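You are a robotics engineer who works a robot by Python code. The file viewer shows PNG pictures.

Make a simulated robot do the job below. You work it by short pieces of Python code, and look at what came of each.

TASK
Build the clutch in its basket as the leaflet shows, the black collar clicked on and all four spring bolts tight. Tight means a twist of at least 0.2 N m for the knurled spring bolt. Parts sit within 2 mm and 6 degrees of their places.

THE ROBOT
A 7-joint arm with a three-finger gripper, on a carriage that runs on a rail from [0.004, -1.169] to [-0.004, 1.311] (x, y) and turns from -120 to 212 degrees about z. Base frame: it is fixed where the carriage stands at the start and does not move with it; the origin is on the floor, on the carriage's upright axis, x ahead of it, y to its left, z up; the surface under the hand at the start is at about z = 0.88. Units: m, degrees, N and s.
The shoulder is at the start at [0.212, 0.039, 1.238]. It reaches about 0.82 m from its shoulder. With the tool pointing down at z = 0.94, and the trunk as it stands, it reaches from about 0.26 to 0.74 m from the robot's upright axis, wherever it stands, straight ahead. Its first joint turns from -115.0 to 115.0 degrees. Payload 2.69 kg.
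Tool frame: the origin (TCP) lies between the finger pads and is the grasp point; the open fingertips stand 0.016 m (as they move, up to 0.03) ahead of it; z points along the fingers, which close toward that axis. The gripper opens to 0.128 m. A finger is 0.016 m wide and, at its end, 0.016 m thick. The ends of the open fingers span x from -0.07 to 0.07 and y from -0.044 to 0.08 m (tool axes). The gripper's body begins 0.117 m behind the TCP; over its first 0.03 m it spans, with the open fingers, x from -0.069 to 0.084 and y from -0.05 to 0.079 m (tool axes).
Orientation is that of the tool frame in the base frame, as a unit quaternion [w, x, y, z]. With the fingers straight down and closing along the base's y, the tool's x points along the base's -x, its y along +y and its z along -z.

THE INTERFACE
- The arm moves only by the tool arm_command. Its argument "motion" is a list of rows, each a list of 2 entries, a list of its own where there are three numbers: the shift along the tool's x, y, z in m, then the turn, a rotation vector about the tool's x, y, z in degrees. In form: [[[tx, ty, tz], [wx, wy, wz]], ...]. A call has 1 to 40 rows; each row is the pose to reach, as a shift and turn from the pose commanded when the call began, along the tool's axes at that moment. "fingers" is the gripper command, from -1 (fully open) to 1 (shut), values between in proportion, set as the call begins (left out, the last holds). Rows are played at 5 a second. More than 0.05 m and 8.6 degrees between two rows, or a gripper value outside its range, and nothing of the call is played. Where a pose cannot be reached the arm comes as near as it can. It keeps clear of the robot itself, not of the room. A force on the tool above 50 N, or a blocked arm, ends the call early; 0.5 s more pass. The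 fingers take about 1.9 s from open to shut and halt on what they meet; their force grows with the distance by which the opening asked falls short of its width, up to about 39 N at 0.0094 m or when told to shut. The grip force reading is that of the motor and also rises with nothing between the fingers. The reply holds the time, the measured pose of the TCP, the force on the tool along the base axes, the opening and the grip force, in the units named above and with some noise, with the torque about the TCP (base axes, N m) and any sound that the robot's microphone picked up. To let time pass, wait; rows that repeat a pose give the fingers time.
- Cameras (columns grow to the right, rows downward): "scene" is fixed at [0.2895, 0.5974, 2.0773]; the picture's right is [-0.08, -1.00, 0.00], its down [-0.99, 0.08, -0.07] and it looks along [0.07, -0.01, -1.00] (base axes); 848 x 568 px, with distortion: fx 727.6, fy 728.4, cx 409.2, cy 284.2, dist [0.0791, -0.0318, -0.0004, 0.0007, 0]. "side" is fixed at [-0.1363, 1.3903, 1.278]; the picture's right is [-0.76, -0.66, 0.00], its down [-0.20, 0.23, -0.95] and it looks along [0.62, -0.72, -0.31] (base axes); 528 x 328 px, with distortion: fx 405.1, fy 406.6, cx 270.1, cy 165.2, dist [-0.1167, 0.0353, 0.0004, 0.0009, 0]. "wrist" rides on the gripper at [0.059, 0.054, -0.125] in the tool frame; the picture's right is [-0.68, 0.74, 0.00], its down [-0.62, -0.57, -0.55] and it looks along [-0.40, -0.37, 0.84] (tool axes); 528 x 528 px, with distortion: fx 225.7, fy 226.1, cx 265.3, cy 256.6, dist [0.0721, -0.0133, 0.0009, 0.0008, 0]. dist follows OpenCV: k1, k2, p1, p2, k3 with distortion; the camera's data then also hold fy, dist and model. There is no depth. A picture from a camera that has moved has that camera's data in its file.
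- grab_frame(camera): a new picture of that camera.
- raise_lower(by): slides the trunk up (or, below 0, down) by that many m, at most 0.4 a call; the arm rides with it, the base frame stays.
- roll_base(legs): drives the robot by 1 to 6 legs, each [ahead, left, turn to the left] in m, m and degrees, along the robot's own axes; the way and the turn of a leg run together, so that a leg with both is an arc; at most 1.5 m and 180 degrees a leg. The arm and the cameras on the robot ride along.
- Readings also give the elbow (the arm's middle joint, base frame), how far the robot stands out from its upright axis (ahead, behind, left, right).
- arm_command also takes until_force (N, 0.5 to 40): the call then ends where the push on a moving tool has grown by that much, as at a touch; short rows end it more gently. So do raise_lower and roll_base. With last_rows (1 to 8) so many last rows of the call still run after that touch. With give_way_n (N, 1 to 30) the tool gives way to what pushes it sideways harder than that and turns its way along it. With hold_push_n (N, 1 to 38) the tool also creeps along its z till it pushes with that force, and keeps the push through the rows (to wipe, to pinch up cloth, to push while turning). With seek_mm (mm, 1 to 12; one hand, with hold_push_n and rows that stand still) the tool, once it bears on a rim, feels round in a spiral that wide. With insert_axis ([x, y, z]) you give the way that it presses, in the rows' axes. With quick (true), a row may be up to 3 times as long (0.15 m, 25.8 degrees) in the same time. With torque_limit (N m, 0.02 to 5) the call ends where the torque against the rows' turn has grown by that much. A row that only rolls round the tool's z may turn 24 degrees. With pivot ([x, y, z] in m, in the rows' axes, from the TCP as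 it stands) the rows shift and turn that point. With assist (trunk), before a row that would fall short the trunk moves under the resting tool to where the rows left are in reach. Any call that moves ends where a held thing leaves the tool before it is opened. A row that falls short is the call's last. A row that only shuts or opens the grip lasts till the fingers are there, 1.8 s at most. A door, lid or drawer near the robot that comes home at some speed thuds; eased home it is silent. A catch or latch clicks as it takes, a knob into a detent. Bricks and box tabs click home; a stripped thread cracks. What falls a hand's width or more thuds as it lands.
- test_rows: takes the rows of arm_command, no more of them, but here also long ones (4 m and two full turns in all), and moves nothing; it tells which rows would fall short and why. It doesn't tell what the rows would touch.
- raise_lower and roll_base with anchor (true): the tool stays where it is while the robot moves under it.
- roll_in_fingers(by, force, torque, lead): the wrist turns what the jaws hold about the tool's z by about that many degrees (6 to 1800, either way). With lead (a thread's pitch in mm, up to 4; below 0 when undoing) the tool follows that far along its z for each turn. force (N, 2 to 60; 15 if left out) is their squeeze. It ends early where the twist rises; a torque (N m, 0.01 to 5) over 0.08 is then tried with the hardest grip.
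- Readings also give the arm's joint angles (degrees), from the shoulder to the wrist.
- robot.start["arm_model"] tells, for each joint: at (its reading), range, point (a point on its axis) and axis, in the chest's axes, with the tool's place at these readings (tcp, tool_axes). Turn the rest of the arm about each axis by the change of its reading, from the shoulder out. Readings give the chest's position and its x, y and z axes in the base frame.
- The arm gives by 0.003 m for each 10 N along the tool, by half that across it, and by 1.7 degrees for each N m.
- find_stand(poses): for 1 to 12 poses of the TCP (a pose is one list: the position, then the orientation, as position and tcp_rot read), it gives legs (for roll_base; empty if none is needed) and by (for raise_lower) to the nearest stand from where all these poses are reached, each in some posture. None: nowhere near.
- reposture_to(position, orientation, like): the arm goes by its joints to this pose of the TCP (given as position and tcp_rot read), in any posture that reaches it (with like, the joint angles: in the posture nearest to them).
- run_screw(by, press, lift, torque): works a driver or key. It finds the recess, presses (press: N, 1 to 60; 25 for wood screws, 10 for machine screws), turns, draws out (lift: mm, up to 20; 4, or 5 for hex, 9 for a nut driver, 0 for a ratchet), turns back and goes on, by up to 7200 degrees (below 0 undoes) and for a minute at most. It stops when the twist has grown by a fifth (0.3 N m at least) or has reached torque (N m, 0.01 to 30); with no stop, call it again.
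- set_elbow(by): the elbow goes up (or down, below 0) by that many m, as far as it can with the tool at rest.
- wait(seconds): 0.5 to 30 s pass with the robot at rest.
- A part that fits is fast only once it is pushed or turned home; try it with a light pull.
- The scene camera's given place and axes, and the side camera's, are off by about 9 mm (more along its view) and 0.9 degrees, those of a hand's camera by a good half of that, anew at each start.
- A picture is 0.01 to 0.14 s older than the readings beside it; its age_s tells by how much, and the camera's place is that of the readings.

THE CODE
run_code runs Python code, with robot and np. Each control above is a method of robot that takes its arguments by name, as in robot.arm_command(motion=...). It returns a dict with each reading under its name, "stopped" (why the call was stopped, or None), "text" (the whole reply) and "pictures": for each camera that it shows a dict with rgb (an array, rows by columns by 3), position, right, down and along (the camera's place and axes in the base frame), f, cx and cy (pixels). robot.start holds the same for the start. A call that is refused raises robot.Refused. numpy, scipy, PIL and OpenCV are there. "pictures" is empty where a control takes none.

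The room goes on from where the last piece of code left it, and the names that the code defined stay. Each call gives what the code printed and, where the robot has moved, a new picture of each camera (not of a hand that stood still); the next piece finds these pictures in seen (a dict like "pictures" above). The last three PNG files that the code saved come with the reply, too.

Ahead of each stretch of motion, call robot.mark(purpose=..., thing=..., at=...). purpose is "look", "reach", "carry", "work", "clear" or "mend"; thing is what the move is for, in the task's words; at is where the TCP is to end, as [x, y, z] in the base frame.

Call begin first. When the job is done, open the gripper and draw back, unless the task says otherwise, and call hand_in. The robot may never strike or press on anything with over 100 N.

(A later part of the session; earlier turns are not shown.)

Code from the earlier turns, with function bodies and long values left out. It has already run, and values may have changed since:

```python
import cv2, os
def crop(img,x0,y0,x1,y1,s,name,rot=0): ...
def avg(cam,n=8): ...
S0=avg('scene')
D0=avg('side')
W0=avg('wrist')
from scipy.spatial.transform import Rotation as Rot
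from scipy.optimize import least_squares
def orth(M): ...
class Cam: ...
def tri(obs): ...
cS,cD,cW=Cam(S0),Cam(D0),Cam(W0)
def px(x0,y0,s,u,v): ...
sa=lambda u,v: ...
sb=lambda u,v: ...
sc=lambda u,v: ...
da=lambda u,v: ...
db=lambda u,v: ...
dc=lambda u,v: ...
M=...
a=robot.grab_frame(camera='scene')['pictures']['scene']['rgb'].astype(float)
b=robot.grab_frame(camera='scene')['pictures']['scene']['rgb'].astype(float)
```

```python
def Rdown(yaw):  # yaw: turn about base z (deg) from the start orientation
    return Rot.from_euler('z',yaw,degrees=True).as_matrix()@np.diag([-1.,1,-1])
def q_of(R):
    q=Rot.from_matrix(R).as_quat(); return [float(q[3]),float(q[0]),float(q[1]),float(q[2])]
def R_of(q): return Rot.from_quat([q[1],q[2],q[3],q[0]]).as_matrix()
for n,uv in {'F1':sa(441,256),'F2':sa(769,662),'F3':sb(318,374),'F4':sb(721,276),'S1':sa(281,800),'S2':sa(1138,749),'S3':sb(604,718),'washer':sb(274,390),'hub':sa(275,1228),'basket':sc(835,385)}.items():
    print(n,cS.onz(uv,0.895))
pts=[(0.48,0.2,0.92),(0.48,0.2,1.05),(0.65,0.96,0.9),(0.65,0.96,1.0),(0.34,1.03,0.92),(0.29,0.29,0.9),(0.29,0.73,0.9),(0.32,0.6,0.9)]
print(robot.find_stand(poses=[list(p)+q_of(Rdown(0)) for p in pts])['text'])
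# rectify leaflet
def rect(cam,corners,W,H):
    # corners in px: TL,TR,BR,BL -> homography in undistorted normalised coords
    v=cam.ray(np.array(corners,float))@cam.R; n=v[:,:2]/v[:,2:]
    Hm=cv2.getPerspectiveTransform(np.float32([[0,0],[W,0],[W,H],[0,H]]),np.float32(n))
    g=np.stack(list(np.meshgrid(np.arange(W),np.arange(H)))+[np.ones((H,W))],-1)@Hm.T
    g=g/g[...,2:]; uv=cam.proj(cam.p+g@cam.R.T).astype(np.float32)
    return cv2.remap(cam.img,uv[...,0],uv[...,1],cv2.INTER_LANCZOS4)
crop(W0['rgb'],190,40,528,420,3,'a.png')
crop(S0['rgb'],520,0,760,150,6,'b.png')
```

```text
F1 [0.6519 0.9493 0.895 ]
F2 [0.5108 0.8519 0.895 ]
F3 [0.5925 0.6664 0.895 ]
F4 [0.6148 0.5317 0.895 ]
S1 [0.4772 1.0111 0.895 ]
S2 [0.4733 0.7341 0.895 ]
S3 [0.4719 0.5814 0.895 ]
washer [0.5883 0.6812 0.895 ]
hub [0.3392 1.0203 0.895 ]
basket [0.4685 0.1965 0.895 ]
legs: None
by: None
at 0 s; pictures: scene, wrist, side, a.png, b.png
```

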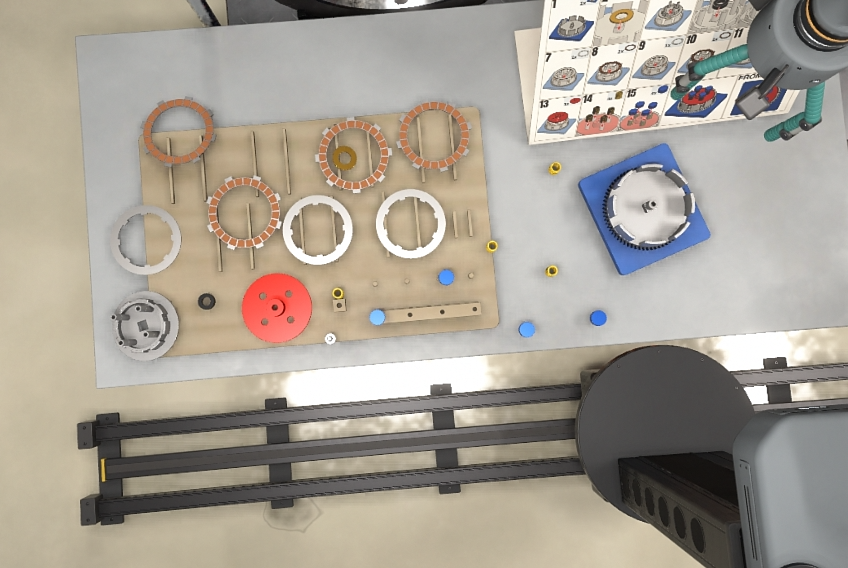

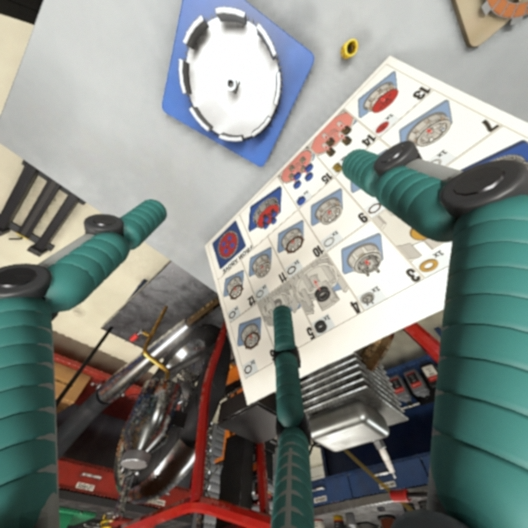

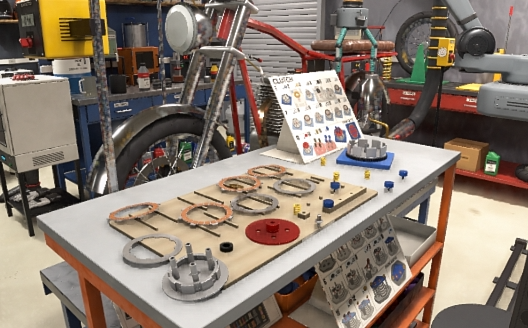

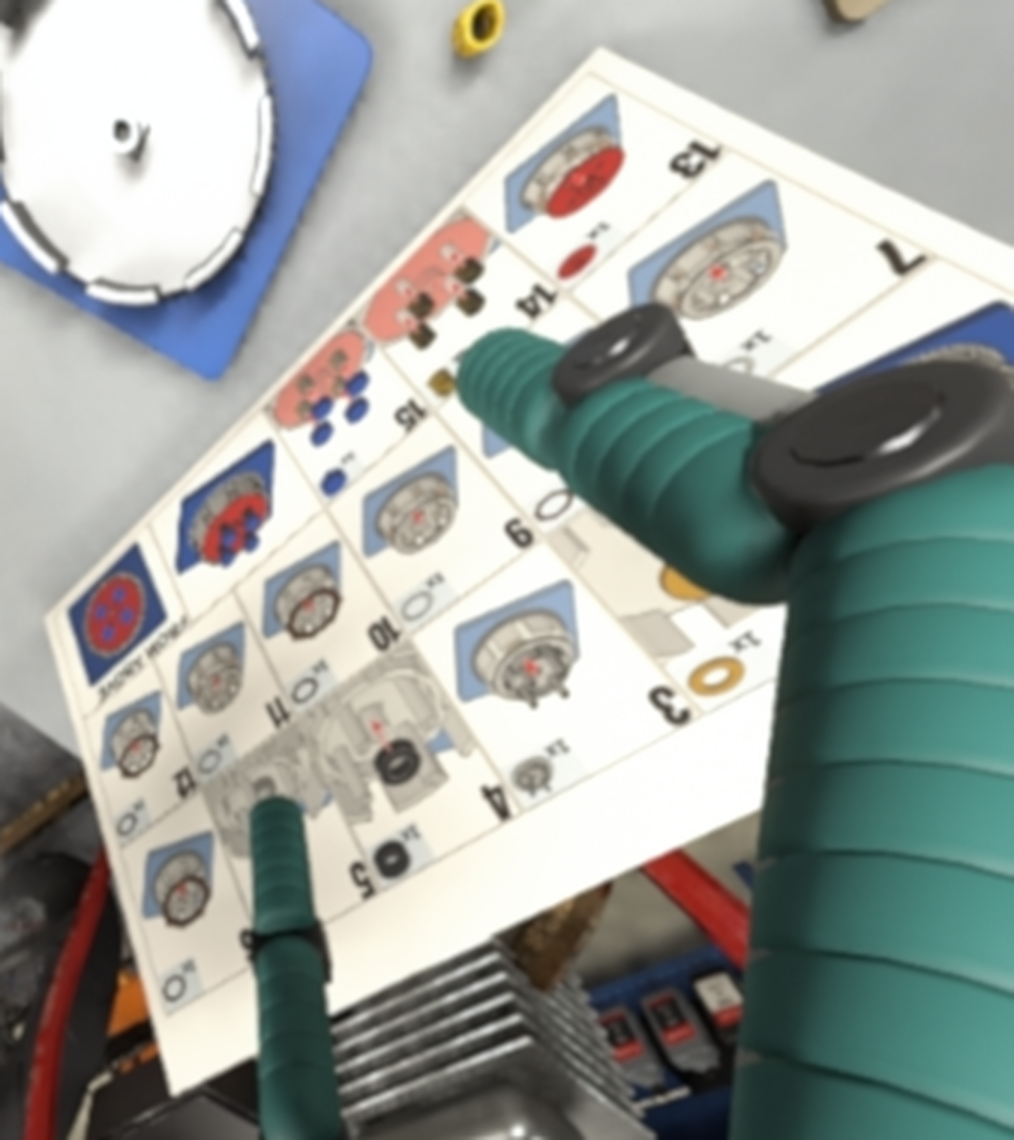

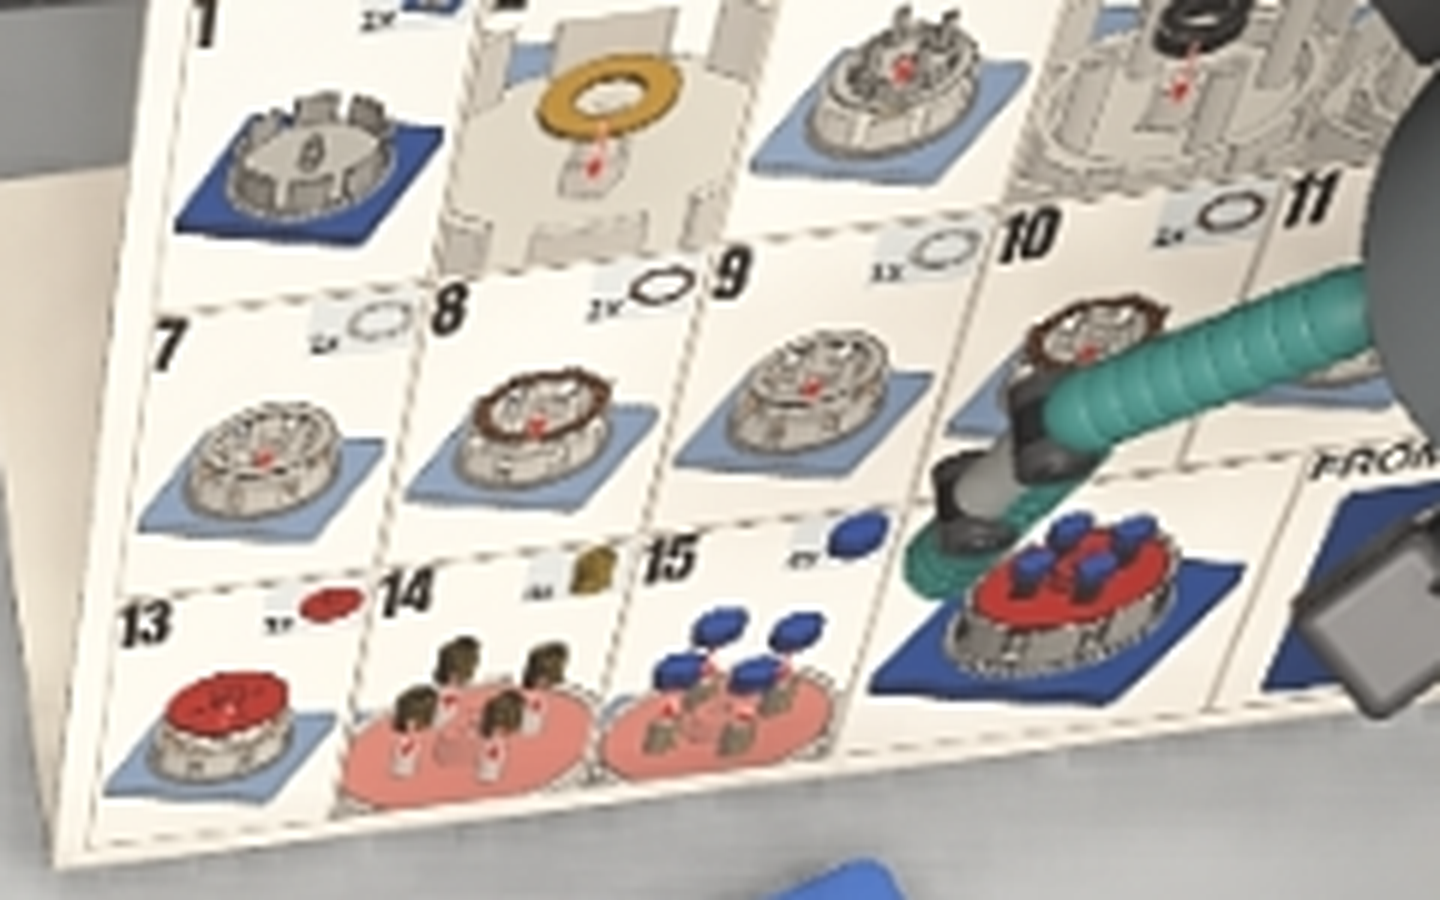

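```python
AM=robot.start['arm_model']
A_at=np.array(AM['at']); A_pt=np.array(AM['point']); A_ax=np.array(AM['axis']); A_ax/=np.linalg.norm(A_ax,axis=1,keepdims=True); A_rg=np.array(AM['range'])
def fk(q,allp=False):
    R=np.eye(3); t=np.zeros(3); pts=[]
    for i in range(7):
        pts.append(R@A_pt[i]+t)
        Ri=Rot.from_rotvec(A_ax[i]*np.radians(q[i]-A_at[i])).as_matrix()
        t=R@(A_pt[i]-Ri@A_pt[i])+t; R=R@Ri
    p=R@np.array(AM['tcp'])+t; Rt=R@orth(np.array(AM['tool_axes']).T)
    return (p,Rt,pts) if allp else (p,Rt)
def ik(p,R,chest,q0=None,head=0):
    Rc=Rot.from_euler('z',head,degrees=True).as_matrix(); pl=Rc.T@(np.array(p)-chest); Rl=Rc.T@R
    q0=np.clip(A_at if q0 is None else np.array(q0,float),A_rg[:,0]+.1,A_rg[:,1]-.1)
    def f(q):
        a,b=fk(q); return np.r_[(a-pl)*1000,Rot.from_matrix(b@Rl.T).as_rotvec()*300,(q-q0)*0.003]
    r=least_squares(f,q0,bounds=(A_rg[:,0],A_rg[:,1]))
    return r.x,np.linalg.norm(r.fun[:6])
T={'basket':(0.47,0.2,0.93),'basketH':(0.47,0.2,1.05),'F1':(0.65,0.95,0.91),'F1H':(0.63,0.93,1.0),'hub':(0.34,1.03,0.95),'S1':(0.48,1.01,0.91),'push':(0.3,0.73,0.93),'b1':(0.325,0.65,0.93),'b2':(0.38,0.53,0.93),'b3':(0.29,0.41,0.92),'b4':(0.3,0.29,0.92),'washer':(0.59,0.68,0.91)}
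for cy in (0.55,0.62):
  for cz in (1.2584,1.12):
    print(cy,cz)
    for k,p in T.items():
        q,e=ik(p,Rdown(0),np.array([0,cy,cz])); print('  ',k,np.round(q),round(e,1))
for ks in (['basket','basketH','F1','F1H'],['basket','basketH','hub','S1','washer'],['basket','basketH','hub','S1','washer','push'],['basket','basketH','b1','b2','b3','b4']):
    print(ks,robot.find_stand(poses=[list(T[k])+q_of(Rdown(0)) for k in ks])['text'])
```

```text
0.55 1.2584
   basket [ 29.  16.  53. 100.  -8.  31. -53.] 0.0
   basketH [ 32.  12.  36. 100. -14.  52. -58.] 0.0
   F1 [-34.   0.  90.  16. -24.  84.  10.] 25.7
   F1H [-34.  -0.  81.  16. -31. 100.   3.] 2.5
   hub [-41. -25.  53.  93. -10.  39.  56.] 0.0
   S1 [-37. -14.  69.  67. -14.  52.  37.] 0.0
   push [ 16. -84.  43. 141.   1.  -5.  69.] 0.0
   b1 [ 28. -82.  43. 147.   3. -11.  57.] 0.0
   b2 [-33.  62.  43. 147.   3. -11. -26.] 0.0
   b3 [-24.  91.  45. 145.   3. -12. -64.] 0.0
   b4 [ 20.  46.  45. 144.   3. -11. -63.] 0.0
   washer [-10.  -5.  57.  98.  -7.  29.   8.] 0.0
0.55 1.12
   basket [ 32.  11.  33.  99. -15.  56. -59.] 0.0
   basketH [ 35.   7.  24.  83. -25.  86. -68.] 0.0
   F1 [-34.  -0.  76.  16. -32. 103.   2.] 25.8
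   F1H [-34.  -0.  66.  16. -40. 118.  -6.] 19.9
   hub [-44. -21.  35.  89. -18.  65.  48.] 0.0
   S1 [-38. -13.  52.  67. -20.  72.  31.] 0.0
   push [  2. -67.   6. 147.  -8.  31.  58.] 0.0
   b1 [ 23. -77.   6. 147.  -8.  31.  45.] 0.0
   b2 [-27.  54.   6. 147.  -8.  31. -35.] 0.0
   b3 [-18.  85.   9. 147.  -7.  28. -74.] 0.0
   b4 [ 32.  26.   9. 147.  -7.  28. -66.] 0.0
   washer [-10.  -5.  37.  98. -14.  53.   1.] 0.0
0.62 1.2584
   basket [ 35.  14.  59.  84. -11.  43. -61.] 0.0
   basketH [ 37.  12.  44.  83. -17.  62. -66.] 0.0
   F1 [-28.  -2.  87.  24. -23.  82.   6.] 0.0
   F1H [-24.  -6.  62.  56. -20.  72.  10.] 0.0
   hub [-37. -27.  46. 112.  -7.  26.  57.] 0.0
   S1 [-31. -16.  61.  87. -10.  37.  38.] 0.0
   push [ 33. -94.  43. 145.   2.  -9.  63.] 0.0
   b1 [ 48. -90.  43. 147.   3. -11.  45.] 0.0
   b2 [-16.  55.  43. 147.   3. -11. -36.] 0.0
   b3 [ -2.  73.  45. 144.   3. -10. -69.] 0.0
   b4 [ 34.  31.  46. 134. -44.  -0. -22.] 0.0
   washer [ -5.  -2.  55. 103.  -6.  26.   0.] 0.0
0.62 1.12
   basket [ 37.  11.  42.  81. -18.  66. -67.] 0.0
   basketH [ 41.   7.  35.  64. -29.  97. -77.] 0.0
   F1 [-28.  -1.  72.  24. -32. 102.  -2.] 0.0
   F1H [-26.  -3.  56.  35. -34. 108.  -5.] 0.0
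   hub [-41. -21.  25. 108. -14.  54.  48.] 0.0
   S1 [-32. -15.  42.  88. -16.  59.  31.] 0.0
   push [ 25. -86.   6. 147.  -8.  31.  53.] 0.0
   b1 [ 43. -85.   6. 147.  -8.  31.  34.] 0.0
   b2 [-10.  45.   6. 147.  -8.  31. -43.] 0.0
   b3 [  6.  63.   9. 147.  -7.  28. -76.] 0.0
   b4 [ 47.  12.  15. 136.  -9.  33. -67.] 0.0
   washer [ -4.  -3.  35. 102. -13.  50.  -6.] 0.0
['basket', 'basketH', 'F1', 'F1H'] legs: None
by: None
['basket', 'basketH', 'hub', 'S1', 'washer'] legs: [[-0.002, 0.6032, 0.0], [0.0, 0.0, -15.0]]
by: 0.0
['basket', 'basketH', 'hub', 'S1', 'washer', 'push'] legs: [[-0.002, 0.6032, 0.0], [0.0, 0.0, -15.0]]
by: 0.0
['basket', 'basketH', 'b1', 'b2', 'b3', 'b4'] legs: [[-0.0007, 0.2282, 0.0]]
by: 0.1
at 0 s; pictures: scene, wrist, side
```

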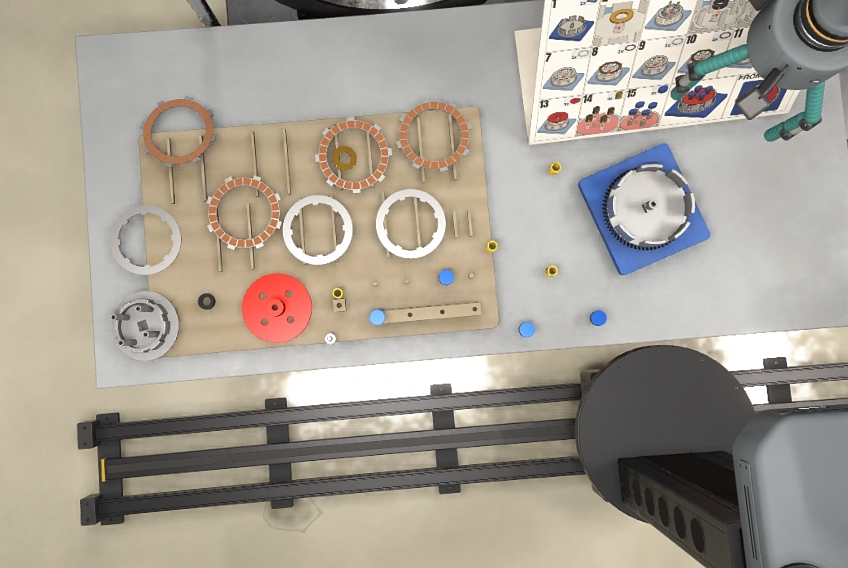

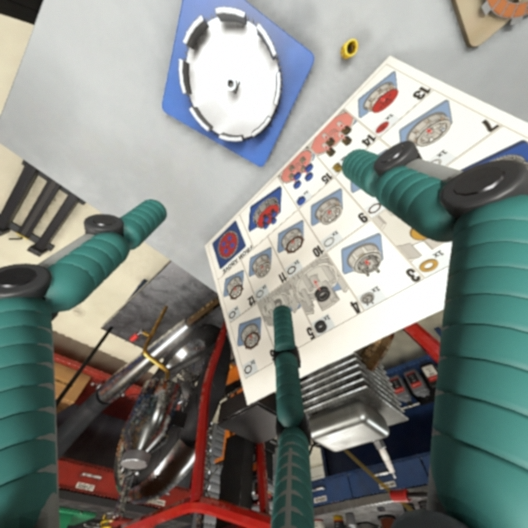

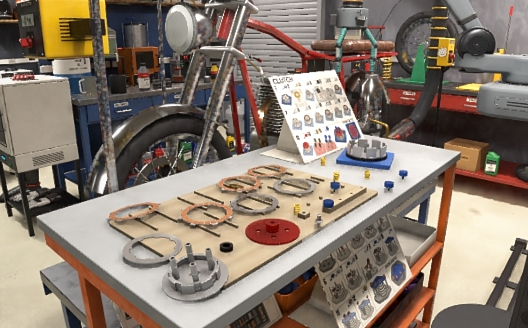

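```python
VIEWS={}
def reading(r): return {k:r[k] for k in r if k not in('pictures','text','arm_model')}
def snap(name,n=4,cams=('wrist',)):
    out={}
    for cam in cams:
        L=[robot.grab_frame(camera=cam) for i in range(n)]
        Pn=[l['pictures'][cam] for l in L]
        d=dict(Pn[-1]); d['rgb']=np.clip(np.mean([p['rgb'].astype(np.float32) for p in Pn],0)+0.5,0,255).astype(np.uint8)
        for k in('position','right','down','along'): d[k]=np.mean([p[k] for p in Pn],0)
        d['spread']=np.std([p['position'] for p in Pn],0)
        d['keys']=list(L[-1].keys())
        if 'position' in L[-1]:
            d['tcp']=np.mean([l['position'] for l in L],0); d['tcpR']=orth(np.mean([R_of(l['tcp_rot']) for l in L],0)); d['width']=np.mean([l['width'] for l in L])
        out[cam]=d; VIEWS[name+'_'+cam]=d
    return out
v=snap('v0',8,('wrist','scene','side'))
print(v['wrist']['keys'],v['wrist']['spread'],v['wrist'].get('tcp'))
robot.mark(purpose='reach',thing='brass washer',at=[0.56,0.80,1.18])
r=robot.roll_base(legs=[[-0.005,0.62,0]]); print(r['text'])
v=snap('v1',8,('wrist','scene','side'))
```

```text
['stopped', 'text', 'taken', 'pictures'] [0. 0. 0.] None
time: 3.9
position: [0.561, 0.8039, 1.1796]
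tcp_rot: [0.001, 0.0, 1.0, 0.0]
contact_force: [-1.4, -0.4, 0.4]
moment: [0.0, 0.05, 0.0]
width: 0.1279
finger_force: 0.1
joint angles: [-14.3, -7.6, 23.8, 86.3, -23.8, 82.9, -1.9]
elbow: [0.3464, 0.715, 1.504]
trunk travel left (down, up): [-0.875, 0.115]
robot x, y, heading: [-0.0013, 0.621, 0.2]
stands out: [0.644, 0.219, 0.899, 2.001]
chest position: [-0.0022, 0.6238, 1.2572]
chest axes: [[1.0, 0.0025, -0.0002], [-0.0025, 1.0, -0.0004], [0.0002, 0.0004, 1.0]]
at 4 s; pictures: scene, wrist, side
```

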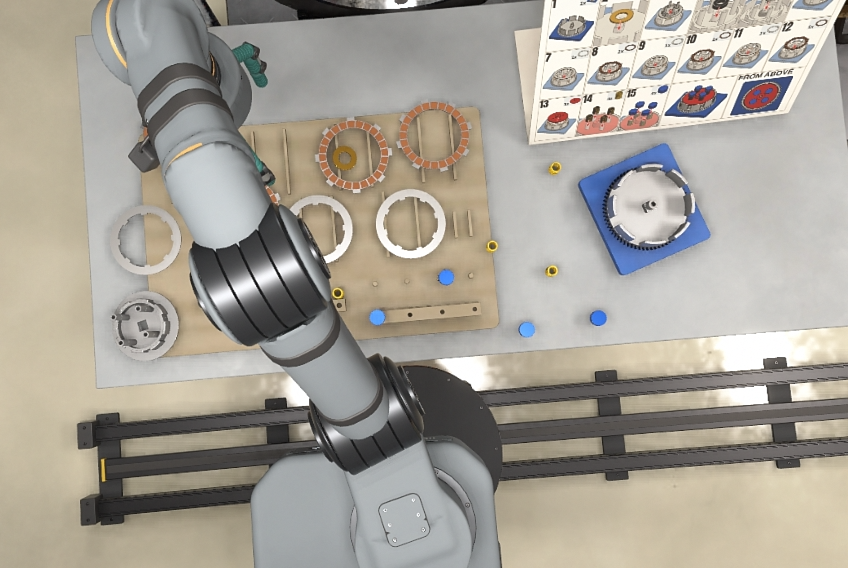

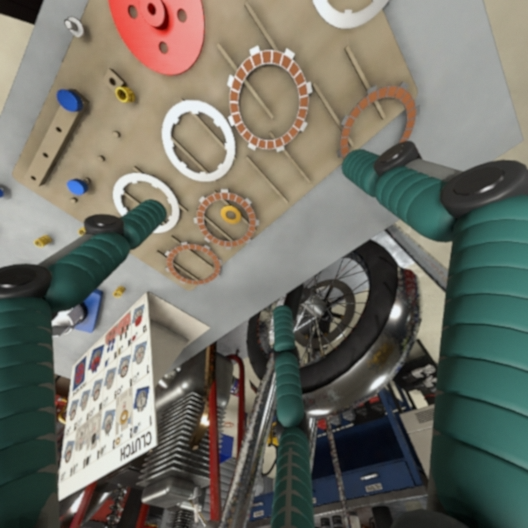

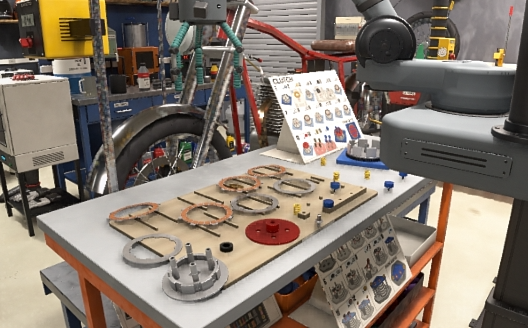

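```python
W1=VIEWS['v1_wrist']; print(r['pictures']['wrist']['position'],W1['position'],W1['spread'])
crop(W1['rgb'],0,0,240,240,6,'a.png')
crop(W1['rgb'],190,0,430,240,6,'b.png')
crop(W1['rgb'],20,160,280,330,6,'c.png')
```

```text
Traceback (most recent call last):
  File "code8", line 2, in <module>
    W1=VIEWS['v1_wrist']; print(r['pictures']['wrist']['position'],W1['position'],W1['spread'])
                                ~~~~~~~~~~~~~^^^^^^^^^
KeyError: 'wrist'
at 4 s; pictures: none, as the robot has not moved
```

```python
W1=VIEWS['v1_wrist']; print(seen['wrist']['position'],W1['position'],W1['spread'],W1['right'],W1['down'],W1['along'])
print(robot.grab_frame(camera='wrist')['text'])
crop(W1['rgb'],0,0,240,240,6,'a.png')
crop(W1['rgb'],190,0,430,240,6,'b.png')
crop(W1['rgb'],20,160,280,330,6,'c.png')
```

```text
[0.5031 0.8587 1.3041] [0.5031 0.8587 1.3041] [0. 0. 0.] [ 0.6745  0.7383 -0.001 ] [ 0.6176 -0.5635  0.5486] [ 0.4045 -0.3707 -0.8361]
taken
at 4 s; pictures: a.png, b.png, c.png
```

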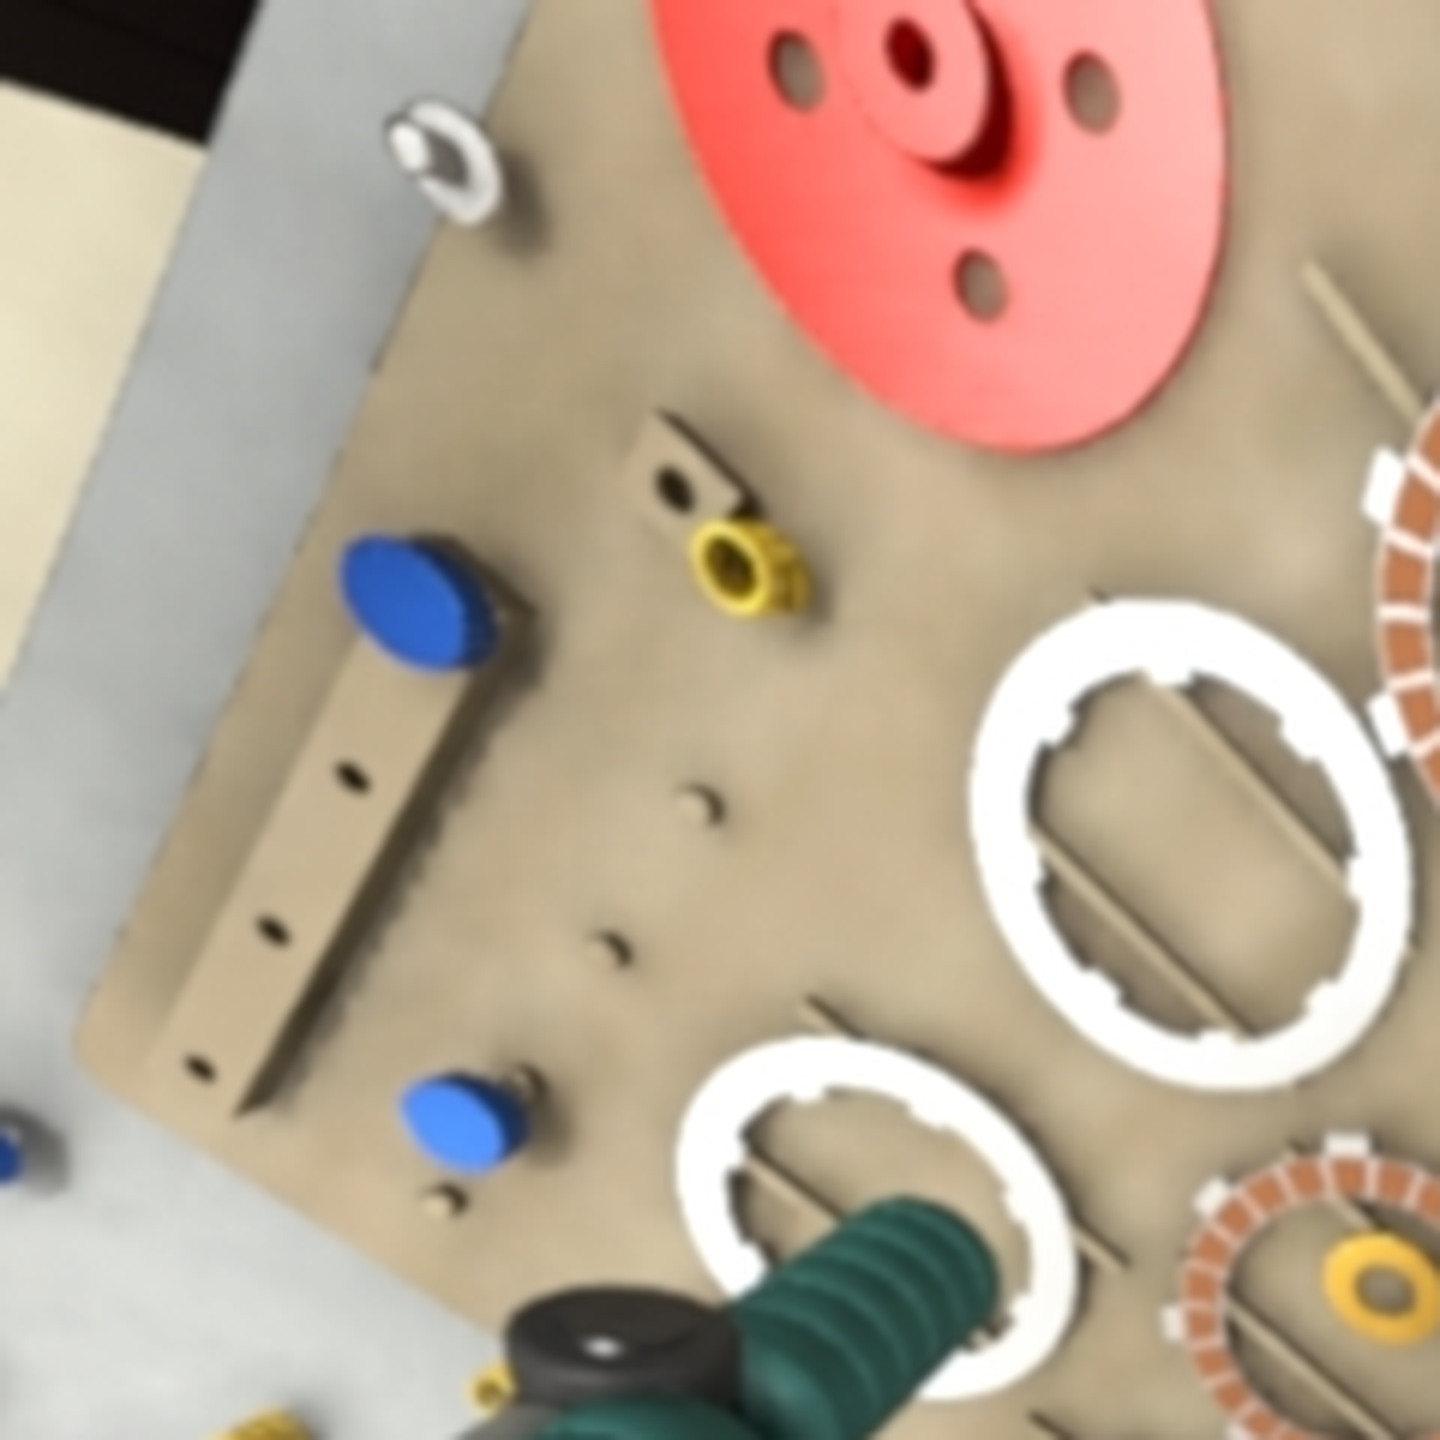

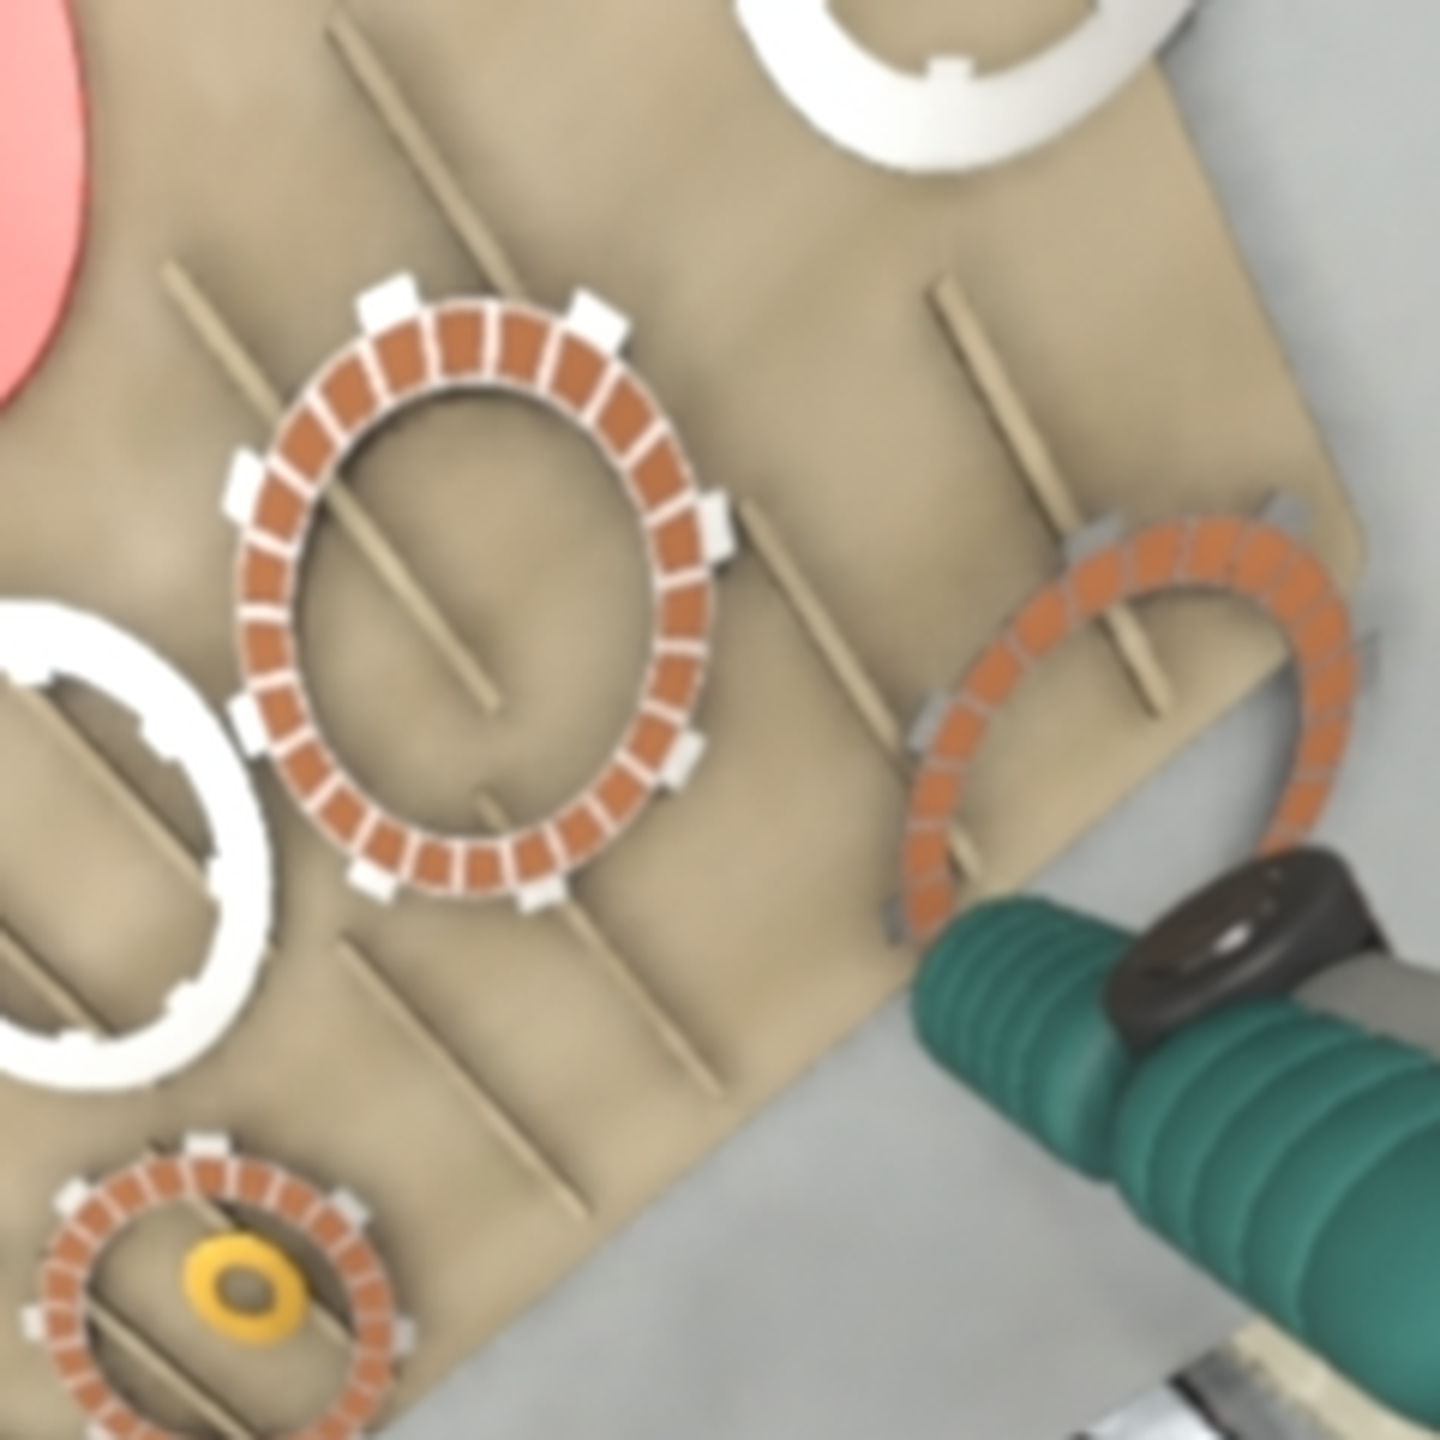

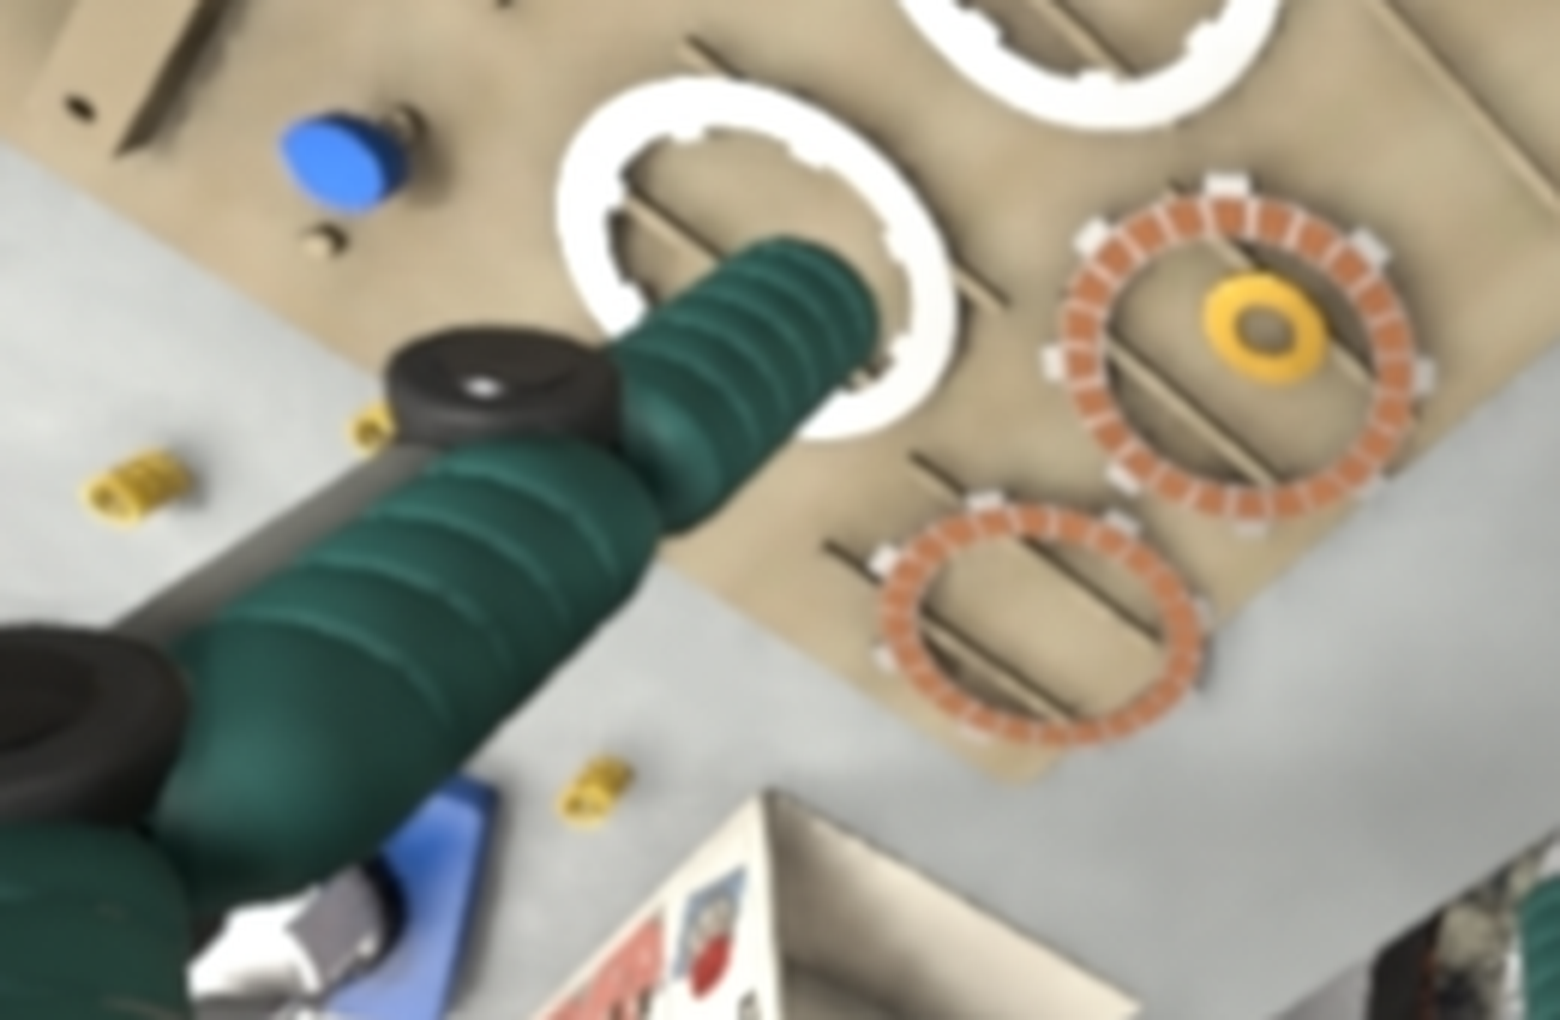

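```python
wa=lambda u,v:px(0,0,6,u,v); wb=lambda u,v:px(190,0,6,u,v); wc=lambda u,v:px(20,160,6,u,v); w0=lambda u,v:px(190,40,3,u,v)
OBS={}  # point -> {view:(uv,sigma)}
def ob(pt,view,uv,s=0.3): OBS.setdefault(pt,{})[view]=(np.array(uv,float),s)
for k,(a,b) in M.items():
    ob(k,'v0_scene',a,0.25); ob(k,'v0_side',b,0.5 if k[0] in 'bs' or k.startswith('rail') else 0.3)
for k,uv in {'redtop':wa(909,54),'blk':wa(675,490),'h2':wa(352,777),'h3':wa(273,930),'h4':wa(200,1068),'b1':wa(402,603),'b2':wa(453,1123),'s1':wa(732,567),'pusher':wa(409,146),
 'rail1':wb(943,285),'rail2':wb(337,25),'rail3':wb(170,268),'s3':wc(110,498),'s4':wc(581,805),'leaf':wc(764,792)}.items(): ob(k,'v1_wrist',uv,0.5 if k[:4] in('rail','leaf','s3','s4') else 0.3)
for k,(s_,w_,d_) in {'rh1':(sa(993,1069),wa(980,286),None),'rh2':(sa(863,1080),wa(1092,92),db(466,643)),'rh3':(sa(1002,1197),wa(796,70),db(697,637)),'rh4':(sa(873,1209),None,db(590,695)),
 'washer':(sb(274,390),wb(246,1289),db(290,290)),'r4':(sa(791,622),wb(494,705),da(800,232)),'r5':(sa(393,291),wb(1160,708),da(277,243)),'r6':(sa(813,260),wb(716,1090),da(615,122)),'r7':(sa(971,245),wb(583,1213),da(733,82)),'r8':(sa(997,570),wb(343,940),da(933,157)),
 't1':(sa(707,835),wb(388,303),None),'t2':(sa(602,742),wb(601,318),None),'t3':(sa(597,601),wb(716,526),None),'t4':(sa(694,496),wb(682,758),None),'t5':(sa(833,491),wb(541,894),None),'t6':(sa(937,583),wb(373,882),None),'t7':(sa(943,724),wb(249,724),None),'t8':(sa(848,827),wb(243,486),None)}.items():
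    sg=0.5 if k[0]=='r' and k[1]!='h' else 0.3
    ob(k,'v0_scene',s_,sg)
    if w_ is not None: ob(k,'v1_wrist',w_,sg)
    if d_ is not None: ob(k,'v0_side',d_,0.5)
ob('shaft','v0_scene',sc(867,371),.25); ob('shaft','v0_wrist',w0(122,132)); ob('s4','v0_wrist',w0(482,20)); ob('leaf','v0_wrist',w0(600,46),.5)
crop(VIEWS['v1_scene']['rgb'],520,0,848,150,5,'a.png')
crop(VIEWS['v1_wrist']['rgb'],45,280,185,510,6,'b.png')
crop(VIEWS['v0_side']['rgb'],260,60,380,175,10,'c.png')
```

```text
at 4 s; pictures: a.png, b.png, c.png
```

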